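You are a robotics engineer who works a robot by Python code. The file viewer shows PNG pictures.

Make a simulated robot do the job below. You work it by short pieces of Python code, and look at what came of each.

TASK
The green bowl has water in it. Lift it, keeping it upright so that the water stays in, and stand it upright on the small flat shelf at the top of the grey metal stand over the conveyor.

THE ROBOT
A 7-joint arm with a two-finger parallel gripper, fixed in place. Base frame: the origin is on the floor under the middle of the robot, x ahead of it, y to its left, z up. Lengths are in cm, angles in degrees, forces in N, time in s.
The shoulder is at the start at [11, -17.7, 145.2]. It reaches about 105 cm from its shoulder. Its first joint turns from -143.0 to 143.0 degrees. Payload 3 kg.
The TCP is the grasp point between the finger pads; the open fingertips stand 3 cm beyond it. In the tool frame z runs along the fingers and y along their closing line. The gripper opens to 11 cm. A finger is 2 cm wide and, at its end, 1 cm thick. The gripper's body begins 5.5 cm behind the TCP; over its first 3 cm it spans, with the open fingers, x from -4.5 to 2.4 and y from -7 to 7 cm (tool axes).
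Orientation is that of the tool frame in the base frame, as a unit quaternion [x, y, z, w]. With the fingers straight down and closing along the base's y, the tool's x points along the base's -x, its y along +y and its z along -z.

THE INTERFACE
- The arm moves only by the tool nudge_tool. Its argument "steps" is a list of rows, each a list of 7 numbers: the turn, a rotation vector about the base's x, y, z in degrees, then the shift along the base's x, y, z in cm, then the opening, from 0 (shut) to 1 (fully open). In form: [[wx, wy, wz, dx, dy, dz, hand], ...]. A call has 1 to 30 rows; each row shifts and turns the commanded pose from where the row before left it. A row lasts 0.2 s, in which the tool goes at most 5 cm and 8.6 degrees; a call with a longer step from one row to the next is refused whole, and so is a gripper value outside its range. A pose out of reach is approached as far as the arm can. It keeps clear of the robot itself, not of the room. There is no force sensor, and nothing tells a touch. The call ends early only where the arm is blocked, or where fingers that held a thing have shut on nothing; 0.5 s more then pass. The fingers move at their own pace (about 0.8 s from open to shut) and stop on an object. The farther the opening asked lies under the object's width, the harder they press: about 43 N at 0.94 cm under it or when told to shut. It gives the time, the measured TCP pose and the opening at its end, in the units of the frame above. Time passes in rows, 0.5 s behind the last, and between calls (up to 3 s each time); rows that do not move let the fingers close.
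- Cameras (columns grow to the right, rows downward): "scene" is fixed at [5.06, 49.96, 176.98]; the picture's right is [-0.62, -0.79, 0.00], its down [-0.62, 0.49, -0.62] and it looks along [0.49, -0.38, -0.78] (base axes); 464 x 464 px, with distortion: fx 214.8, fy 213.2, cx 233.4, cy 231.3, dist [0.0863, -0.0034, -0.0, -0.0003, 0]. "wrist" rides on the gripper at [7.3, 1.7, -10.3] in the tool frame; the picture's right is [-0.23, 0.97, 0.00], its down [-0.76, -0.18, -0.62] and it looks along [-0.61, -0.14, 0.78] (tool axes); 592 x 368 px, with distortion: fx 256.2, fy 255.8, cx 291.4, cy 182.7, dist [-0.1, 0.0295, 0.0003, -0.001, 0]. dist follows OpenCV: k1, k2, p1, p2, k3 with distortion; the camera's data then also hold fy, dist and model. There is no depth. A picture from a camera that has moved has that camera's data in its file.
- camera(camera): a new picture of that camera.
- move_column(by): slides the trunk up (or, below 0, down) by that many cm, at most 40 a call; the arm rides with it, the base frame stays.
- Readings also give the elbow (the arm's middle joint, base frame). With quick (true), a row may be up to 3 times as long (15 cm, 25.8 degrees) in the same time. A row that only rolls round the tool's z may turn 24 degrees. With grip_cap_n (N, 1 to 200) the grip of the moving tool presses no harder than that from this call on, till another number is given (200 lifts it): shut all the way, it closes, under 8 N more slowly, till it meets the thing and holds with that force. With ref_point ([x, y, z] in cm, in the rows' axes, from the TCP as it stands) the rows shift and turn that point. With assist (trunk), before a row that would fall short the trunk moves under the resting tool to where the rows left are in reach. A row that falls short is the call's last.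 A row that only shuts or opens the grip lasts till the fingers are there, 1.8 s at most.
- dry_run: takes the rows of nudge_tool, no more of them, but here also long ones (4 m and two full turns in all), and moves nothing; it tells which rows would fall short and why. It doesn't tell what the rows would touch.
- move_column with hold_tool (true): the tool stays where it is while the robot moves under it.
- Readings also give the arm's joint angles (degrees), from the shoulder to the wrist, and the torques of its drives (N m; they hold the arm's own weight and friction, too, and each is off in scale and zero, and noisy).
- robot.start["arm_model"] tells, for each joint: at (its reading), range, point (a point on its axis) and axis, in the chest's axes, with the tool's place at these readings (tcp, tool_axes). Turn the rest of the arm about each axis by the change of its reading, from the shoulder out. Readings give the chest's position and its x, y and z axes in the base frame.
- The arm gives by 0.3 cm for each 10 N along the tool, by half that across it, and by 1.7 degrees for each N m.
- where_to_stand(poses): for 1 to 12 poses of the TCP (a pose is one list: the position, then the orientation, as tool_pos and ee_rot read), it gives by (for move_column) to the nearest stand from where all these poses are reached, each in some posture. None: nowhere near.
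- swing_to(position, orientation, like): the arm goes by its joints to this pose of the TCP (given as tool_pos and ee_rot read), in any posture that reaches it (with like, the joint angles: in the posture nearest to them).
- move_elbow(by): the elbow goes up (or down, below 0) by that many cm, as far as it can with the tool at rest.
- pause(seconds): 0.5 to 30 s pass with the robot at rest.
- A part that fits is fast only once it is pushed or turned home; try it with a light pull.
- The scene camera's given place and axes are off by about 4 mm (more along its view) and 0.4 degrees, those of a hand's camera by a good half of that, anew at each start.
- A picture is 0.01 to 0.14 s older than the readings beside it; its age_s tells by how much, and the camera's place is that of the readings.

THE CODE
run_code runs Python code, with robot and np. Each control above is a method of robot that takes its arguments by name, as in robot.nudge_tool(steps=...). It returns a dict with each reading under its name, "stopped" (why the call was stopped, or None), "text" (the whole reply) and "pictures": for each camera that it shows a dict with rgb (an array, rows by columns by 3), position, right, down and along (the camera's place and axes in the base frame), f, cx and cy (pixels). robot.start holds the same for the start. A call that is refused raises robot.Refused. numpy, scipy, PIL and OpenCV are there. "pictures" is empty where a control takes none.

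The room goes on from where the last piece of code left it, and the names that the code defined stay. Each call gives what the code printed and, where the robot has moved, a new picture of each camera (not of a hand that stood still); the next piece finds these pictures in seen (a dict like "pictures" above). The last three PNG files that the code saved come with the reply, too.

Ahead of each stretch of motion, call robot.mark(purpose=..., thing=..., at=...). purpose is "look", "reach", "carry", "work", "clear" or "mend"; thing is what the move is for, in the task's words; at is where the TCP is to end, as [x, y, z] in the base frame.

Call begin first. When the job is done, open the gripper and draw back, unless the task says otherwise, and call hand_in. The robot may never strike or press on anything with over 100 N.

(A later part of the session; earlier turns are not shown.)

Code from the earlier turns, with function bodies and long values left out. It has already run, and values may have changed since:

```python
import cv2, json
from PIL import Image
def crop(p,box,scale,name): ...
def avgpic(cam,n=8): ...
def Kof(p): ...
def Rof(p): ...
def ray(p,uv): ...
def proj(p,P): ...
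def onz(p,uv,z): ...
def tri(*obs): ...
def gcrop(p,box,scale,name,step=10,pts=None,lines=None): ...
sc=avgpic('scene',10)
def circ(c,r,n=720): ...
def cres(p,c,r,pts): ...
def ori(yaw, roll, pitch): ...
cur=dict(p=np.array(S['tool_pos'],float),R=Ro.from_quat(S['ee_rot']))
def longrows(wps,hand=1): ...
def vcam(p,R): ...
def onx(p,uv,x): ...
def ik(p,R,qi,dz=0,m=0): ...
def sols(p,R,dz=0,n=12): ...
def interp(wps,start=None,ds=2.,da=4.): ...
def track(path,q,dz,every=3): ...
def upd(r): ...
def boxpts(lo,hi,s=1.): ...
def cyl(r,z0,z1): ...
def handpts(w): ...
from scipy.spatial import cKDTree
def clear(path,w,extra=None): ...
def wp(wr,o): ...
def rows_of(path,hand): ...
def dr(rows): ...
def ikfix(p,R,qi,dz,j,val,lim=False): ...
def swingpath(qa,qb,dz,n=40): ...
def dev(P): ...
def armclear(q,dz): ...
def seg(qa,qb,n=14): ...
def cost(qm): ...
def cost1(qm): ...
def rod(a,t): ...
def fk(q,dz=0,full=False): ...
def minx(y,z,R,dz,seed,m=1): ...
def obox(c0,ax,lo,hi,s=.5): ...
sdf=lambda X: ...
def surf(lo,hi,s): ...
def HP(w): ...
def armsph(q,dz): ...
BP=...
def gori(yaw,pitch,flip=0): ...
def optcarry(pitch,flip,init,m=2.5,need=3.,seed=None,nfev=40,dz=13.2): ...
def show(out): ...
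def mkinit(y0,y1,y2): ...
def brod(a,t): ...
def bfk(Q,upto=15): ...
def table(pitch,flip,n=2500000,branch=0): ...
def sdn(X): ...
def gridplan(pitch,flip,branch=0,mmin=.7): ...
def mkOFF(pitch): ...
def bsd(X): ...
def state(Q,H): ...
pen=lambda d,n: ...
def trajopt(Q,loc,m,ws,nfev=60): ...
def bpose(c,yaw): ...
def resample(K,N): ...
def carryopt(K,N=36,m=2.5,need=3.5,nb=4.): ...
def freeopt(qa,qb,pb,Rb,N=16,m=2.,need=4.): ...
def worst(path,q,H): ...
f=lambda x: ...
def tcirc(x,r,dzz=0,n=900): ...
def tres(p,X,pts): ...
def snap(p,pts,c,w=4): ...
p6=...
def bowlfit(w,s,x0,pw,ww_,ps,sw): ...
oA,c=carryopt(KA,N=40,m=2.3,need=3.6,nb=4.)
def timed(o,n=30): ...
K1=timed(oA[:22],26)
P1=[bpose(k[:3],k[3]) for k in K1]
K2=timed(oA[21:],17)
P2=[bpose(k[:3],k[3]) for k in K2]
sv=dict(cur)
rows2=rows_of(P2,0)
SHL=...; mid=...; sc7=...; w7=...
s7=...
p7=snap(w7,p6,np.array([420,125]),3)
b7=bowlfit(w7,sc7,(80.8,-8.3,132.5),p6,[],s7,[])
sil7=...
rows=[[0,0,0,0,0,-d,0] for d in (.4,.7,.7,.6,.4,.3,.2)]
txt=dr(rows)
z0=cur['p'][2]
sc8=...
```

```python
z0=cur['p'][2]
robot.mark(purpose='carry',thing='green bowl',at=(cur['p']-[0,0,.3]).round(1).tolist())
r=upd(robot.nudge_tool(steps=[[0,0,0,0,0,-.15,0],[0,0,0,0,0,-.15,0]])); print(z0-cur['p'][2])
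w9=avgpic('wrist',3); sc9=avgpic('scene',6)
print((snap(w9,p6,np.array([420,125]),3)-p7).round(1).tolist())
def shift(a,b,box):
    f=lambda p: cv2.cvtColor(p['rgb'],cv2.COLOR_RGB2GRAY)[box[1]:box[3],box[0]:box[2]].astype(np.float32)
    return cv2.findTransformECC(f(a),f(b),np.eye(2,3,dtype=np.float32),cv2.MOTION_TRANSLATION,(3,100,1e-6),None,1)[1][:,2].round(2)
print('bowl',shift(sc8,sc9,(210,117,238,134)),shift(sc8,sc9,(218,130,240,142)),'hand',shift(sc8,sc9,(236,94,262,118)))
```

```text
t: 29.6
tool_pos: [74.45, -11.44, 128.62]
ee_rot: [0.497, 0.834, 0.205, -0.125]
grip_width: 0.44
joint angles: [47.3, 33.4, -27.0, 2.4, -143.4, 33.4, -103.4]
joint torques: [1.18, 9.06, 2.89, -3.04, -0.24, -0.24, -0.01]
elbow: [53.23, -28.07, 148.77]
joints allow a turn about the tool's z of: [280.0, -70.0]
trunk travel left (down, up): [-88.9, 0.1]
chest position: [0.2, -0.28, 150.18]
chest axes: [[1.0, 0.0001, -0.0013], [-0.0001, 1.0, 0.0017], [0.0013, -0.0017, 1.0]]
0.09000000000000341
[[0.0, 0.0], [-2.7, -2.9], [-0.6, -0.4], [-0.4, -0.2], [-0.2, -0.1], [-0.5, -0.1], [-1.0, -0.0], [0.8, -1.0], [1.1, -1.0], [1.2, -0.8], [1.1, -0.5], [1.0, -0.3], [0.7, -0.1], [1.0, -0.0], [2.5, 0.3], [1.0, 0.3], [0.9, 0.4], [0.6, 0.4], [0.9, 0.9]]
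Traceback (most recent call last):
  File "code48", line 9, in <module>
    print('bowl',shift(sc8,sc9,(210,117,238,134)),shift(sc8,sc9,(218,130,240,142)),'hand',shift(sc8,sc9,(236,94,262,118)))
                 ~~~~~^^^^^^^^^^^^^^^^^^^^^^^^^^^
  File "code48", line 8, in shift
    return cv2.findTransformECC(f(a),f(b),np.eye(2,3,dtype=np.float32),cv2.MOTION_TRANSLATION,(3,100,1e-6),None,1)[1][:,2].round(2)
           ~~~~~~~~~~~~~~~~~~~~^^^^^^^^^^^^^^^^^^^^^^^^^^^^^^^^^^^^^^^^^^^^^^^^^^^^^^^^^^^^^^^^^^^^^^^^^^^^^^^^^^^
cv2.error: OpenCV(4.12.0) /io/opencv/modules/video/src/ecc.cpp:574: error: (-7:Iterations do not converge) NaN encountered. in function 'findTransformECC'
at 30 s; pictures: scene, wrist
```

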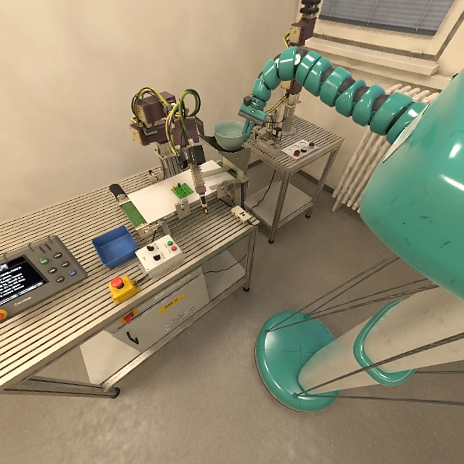

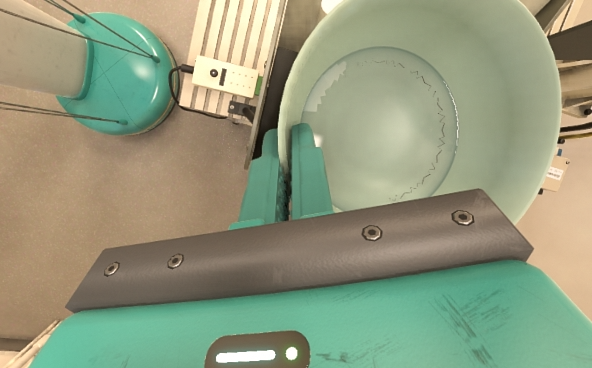

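```python
zt=cur['R'].apply([0,0,1]); p0=cur['p'].copy(); Rr=cur['R']
P=[(p0-zt*d+np.array(e),Rr) for d,e in [(.7,(0,0,0)),(2,(0,0,0)),(3.5,(0,0,0)),(5,(0,-.2,0)),(6,(-.4,-1.2,0)),(6.5,(-1.2,-3,0)),(6.6,(-2,-5.3,0)),(6.6,(-2.6,-7.3,0)),(6.6,(-2.9,-8.3,0))]]
rows=[[0,0,0,0,0,0,.13],[0,0,0,0,0,0,.27]]+rows_of(P,[.27,.27,.3,.35,.45,.6,.75,.9,1])
txt=dr(rows); print(txt,P[-1][0])
bc=np.array([80.9,-8.3,129.3]); tb=cKDTree(np.vstack([circ(bc+[0,0,z],np.interp(-z,[0,1.5,3,5],[7.6,7.35,7.05,6.25]),200) for z in np.arange(-5,.1,.25)]))
fing=lambda w: np.vstack([boxpts((-1,w/2,-5.5),(1,w/2+1.2,3),.4),boxpts((-1,-w/2-1.2,-5.5),(1,-w/2,3),.4)])
cl=[(round(tb.query(p+R.apply(fing(11*r_[6])))[0].min(),1),round(float(sdf(p+R.apply(HP(11*r_[6]))).min()),1)) for (p,R),r_ in zip([(p0,Rr)]+P,rows[1:])]; print(cl)
if 'every row' in txt and np.min(cl)>.6:
    robot.mark(purpose='clear',thing='green bowl',at=P[-1][0].round(1).tolist())
    r=upd(robot.nudge_tool(steps=rows))
    w10=avgpic('wrist',3); sc10=avgpic('scene',6)
    gcrop(w10,(0,0,592,368),2,'a.png',40,lines=[SHL,circ(bc,7.7)]); gcrop(sc10,(190,90,270,170),12,'b.png',5,pts=circ(bc,7.6,30))
```

```text
every row is in reach [ 71.58121129 -22.81619262 134.45918358]
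[(np.float64(1.1), 1.4), (np.float64(1.1), 2.0), (np.float64(1.1), 3.2), (np.float64(1.4), 4.6), (np.float64(1.9), 6.0), (np.float64(2.2), 7.4), (np.float64(2.8), 8.9), (np.float64(3.6), 10.5), (np.float64(4.6), 11.3), (np.float64(5.1), 11.8)]
t: 32.8
tool_pos: [71.64, -22.86, 133.95]
ee_rot: [0.502, 0.831, 0.202, -0.128]
grip_width: 10.98
joint angles: [57.8, 35.0, -26.1, 3.6, -137.1, 37.3, -107.5]
joint torques: [0.45, 13.68, 2.78, 4.36, 1.17, -0.08, -0.13]
elbow: [50.43, -36.28, 151.98]
joints allow a turn about the tool's z of: [280.0, -60.0]
trunk travel left (down, up): [-88.9, 0.1]
chest position: [0.32, -0.41, 149.79]
chest axes: [[1.0, 0.0001, -0.0021], [-0.0001, 1.0, 0.0024], [0.0021, -0.0024, 1.0]]
at 33 s; pictures: scene, wrist, a.png, b.png
```

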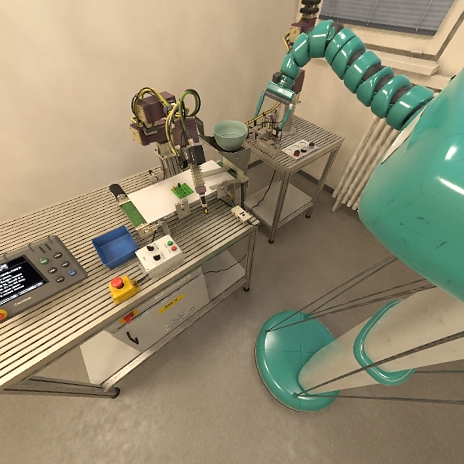

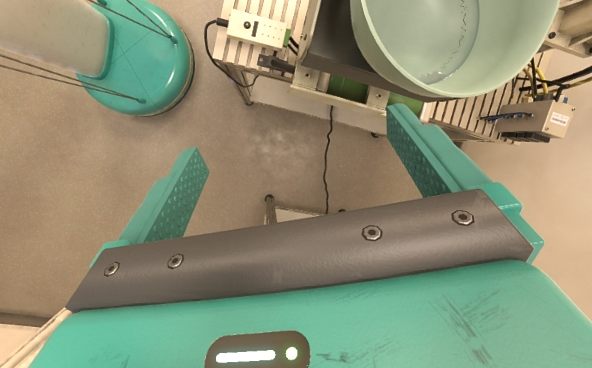

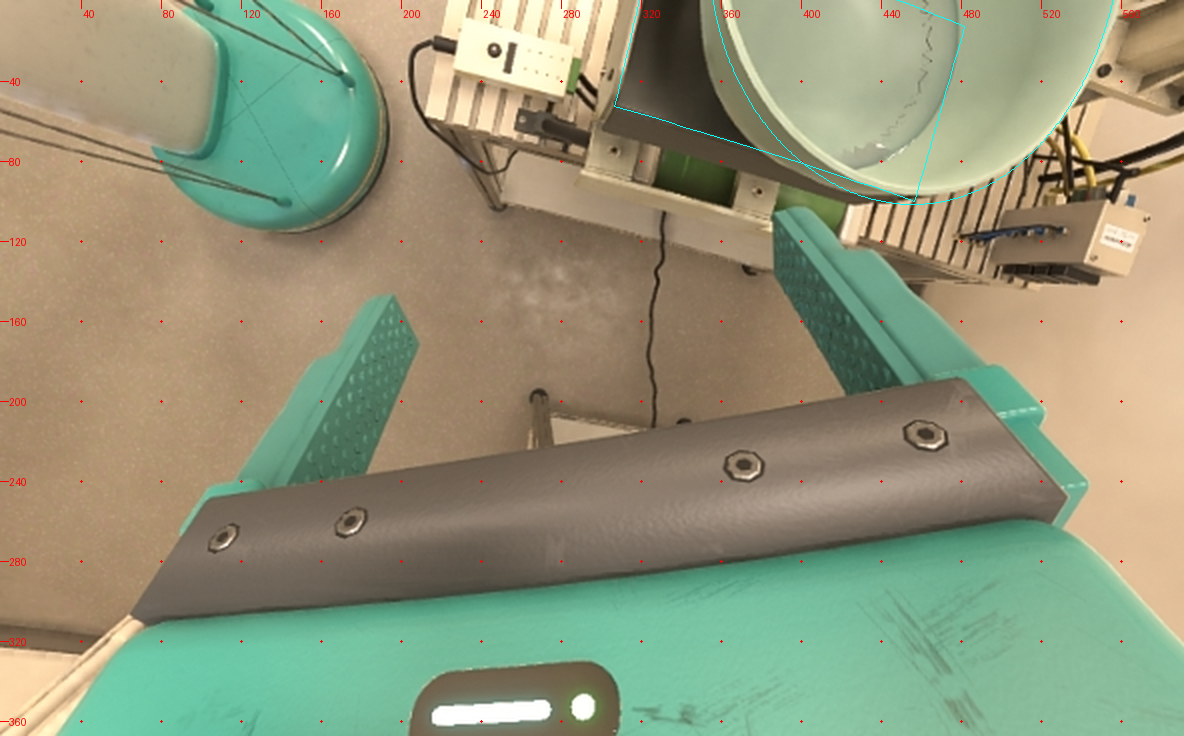

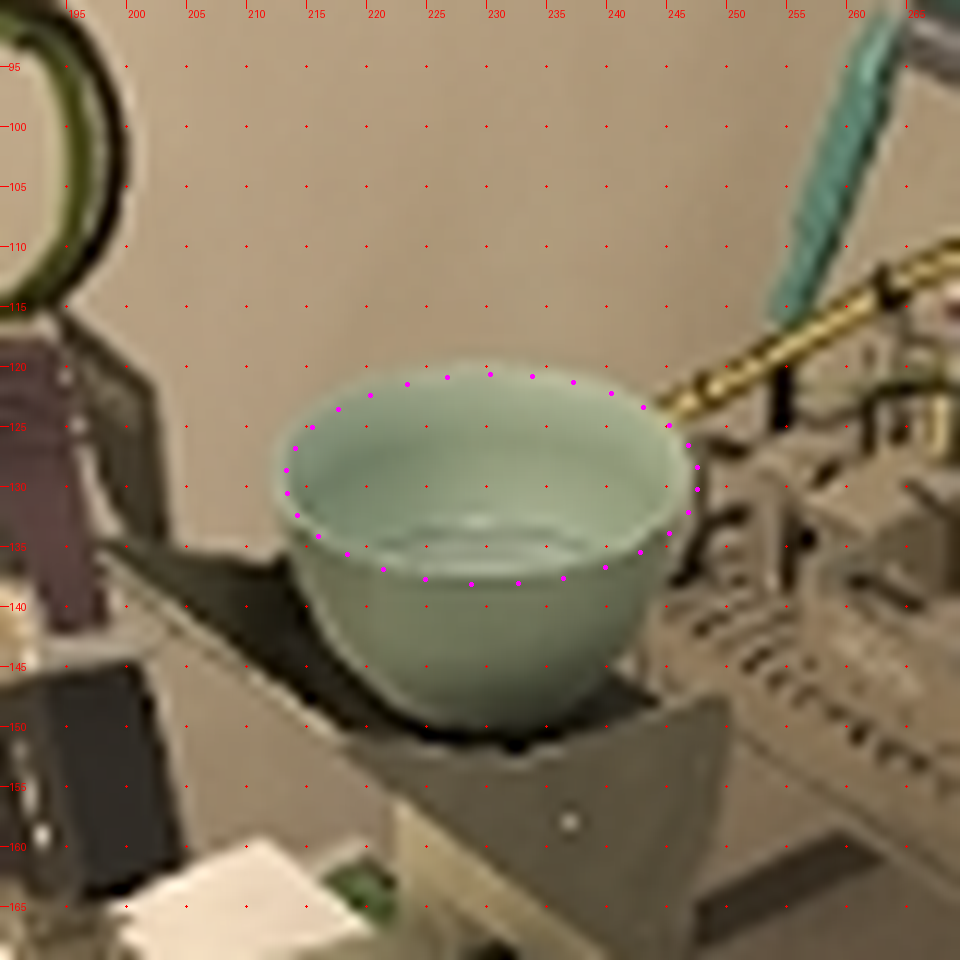

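```python
bowlfit(w10,sc10,bc,[(357,2),(364,28),(380,57),(405,82),(430,94),(460,98),(490,92),(515,75),(537,47),(558,3)],[],[(212.8,129),(215,133.5),(221,136.5),(229,137.6),(238,136.8),(244,133.8),(246.8,128.5),(243,123),(236,120.7),(229,120.2),(221,121.5),(215,124.5)],[])
D=np.abs(sc10['rgb'].astype(int)-sc['rgb']).max(2).clip(0,85)*3
im=np.hstack([sc['rgb'][70:320,60:290],sc10['rgb'][70:320,60:290],np.dstack([D]*3).astype(np.uint8)[70:320,60:290]]); Image.fromarray(im).resize((1380,500),Image.LANCZOS).save('a.png')
```

```text
[ 80.79  -8.07 129.56   0.81  -0.13] [-0.3  0.2  0.3  0.4 -0.2 -0.4  0.3  0.1 -0.5  0.1  0.2  0.4  0.2 -0.1
 -0.1 -0.6 -0.7  0.3  0.3  0.3  0.2  0.3]
at 33 s; pictures: a.png
```

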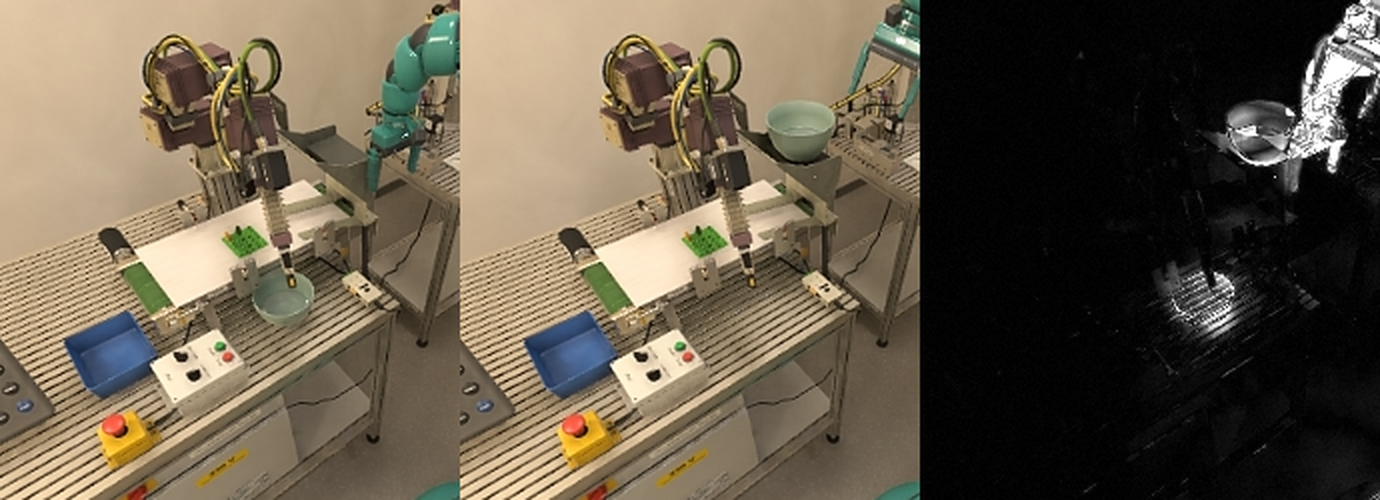

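Request:
hand_in()

```text
Handed in.
```

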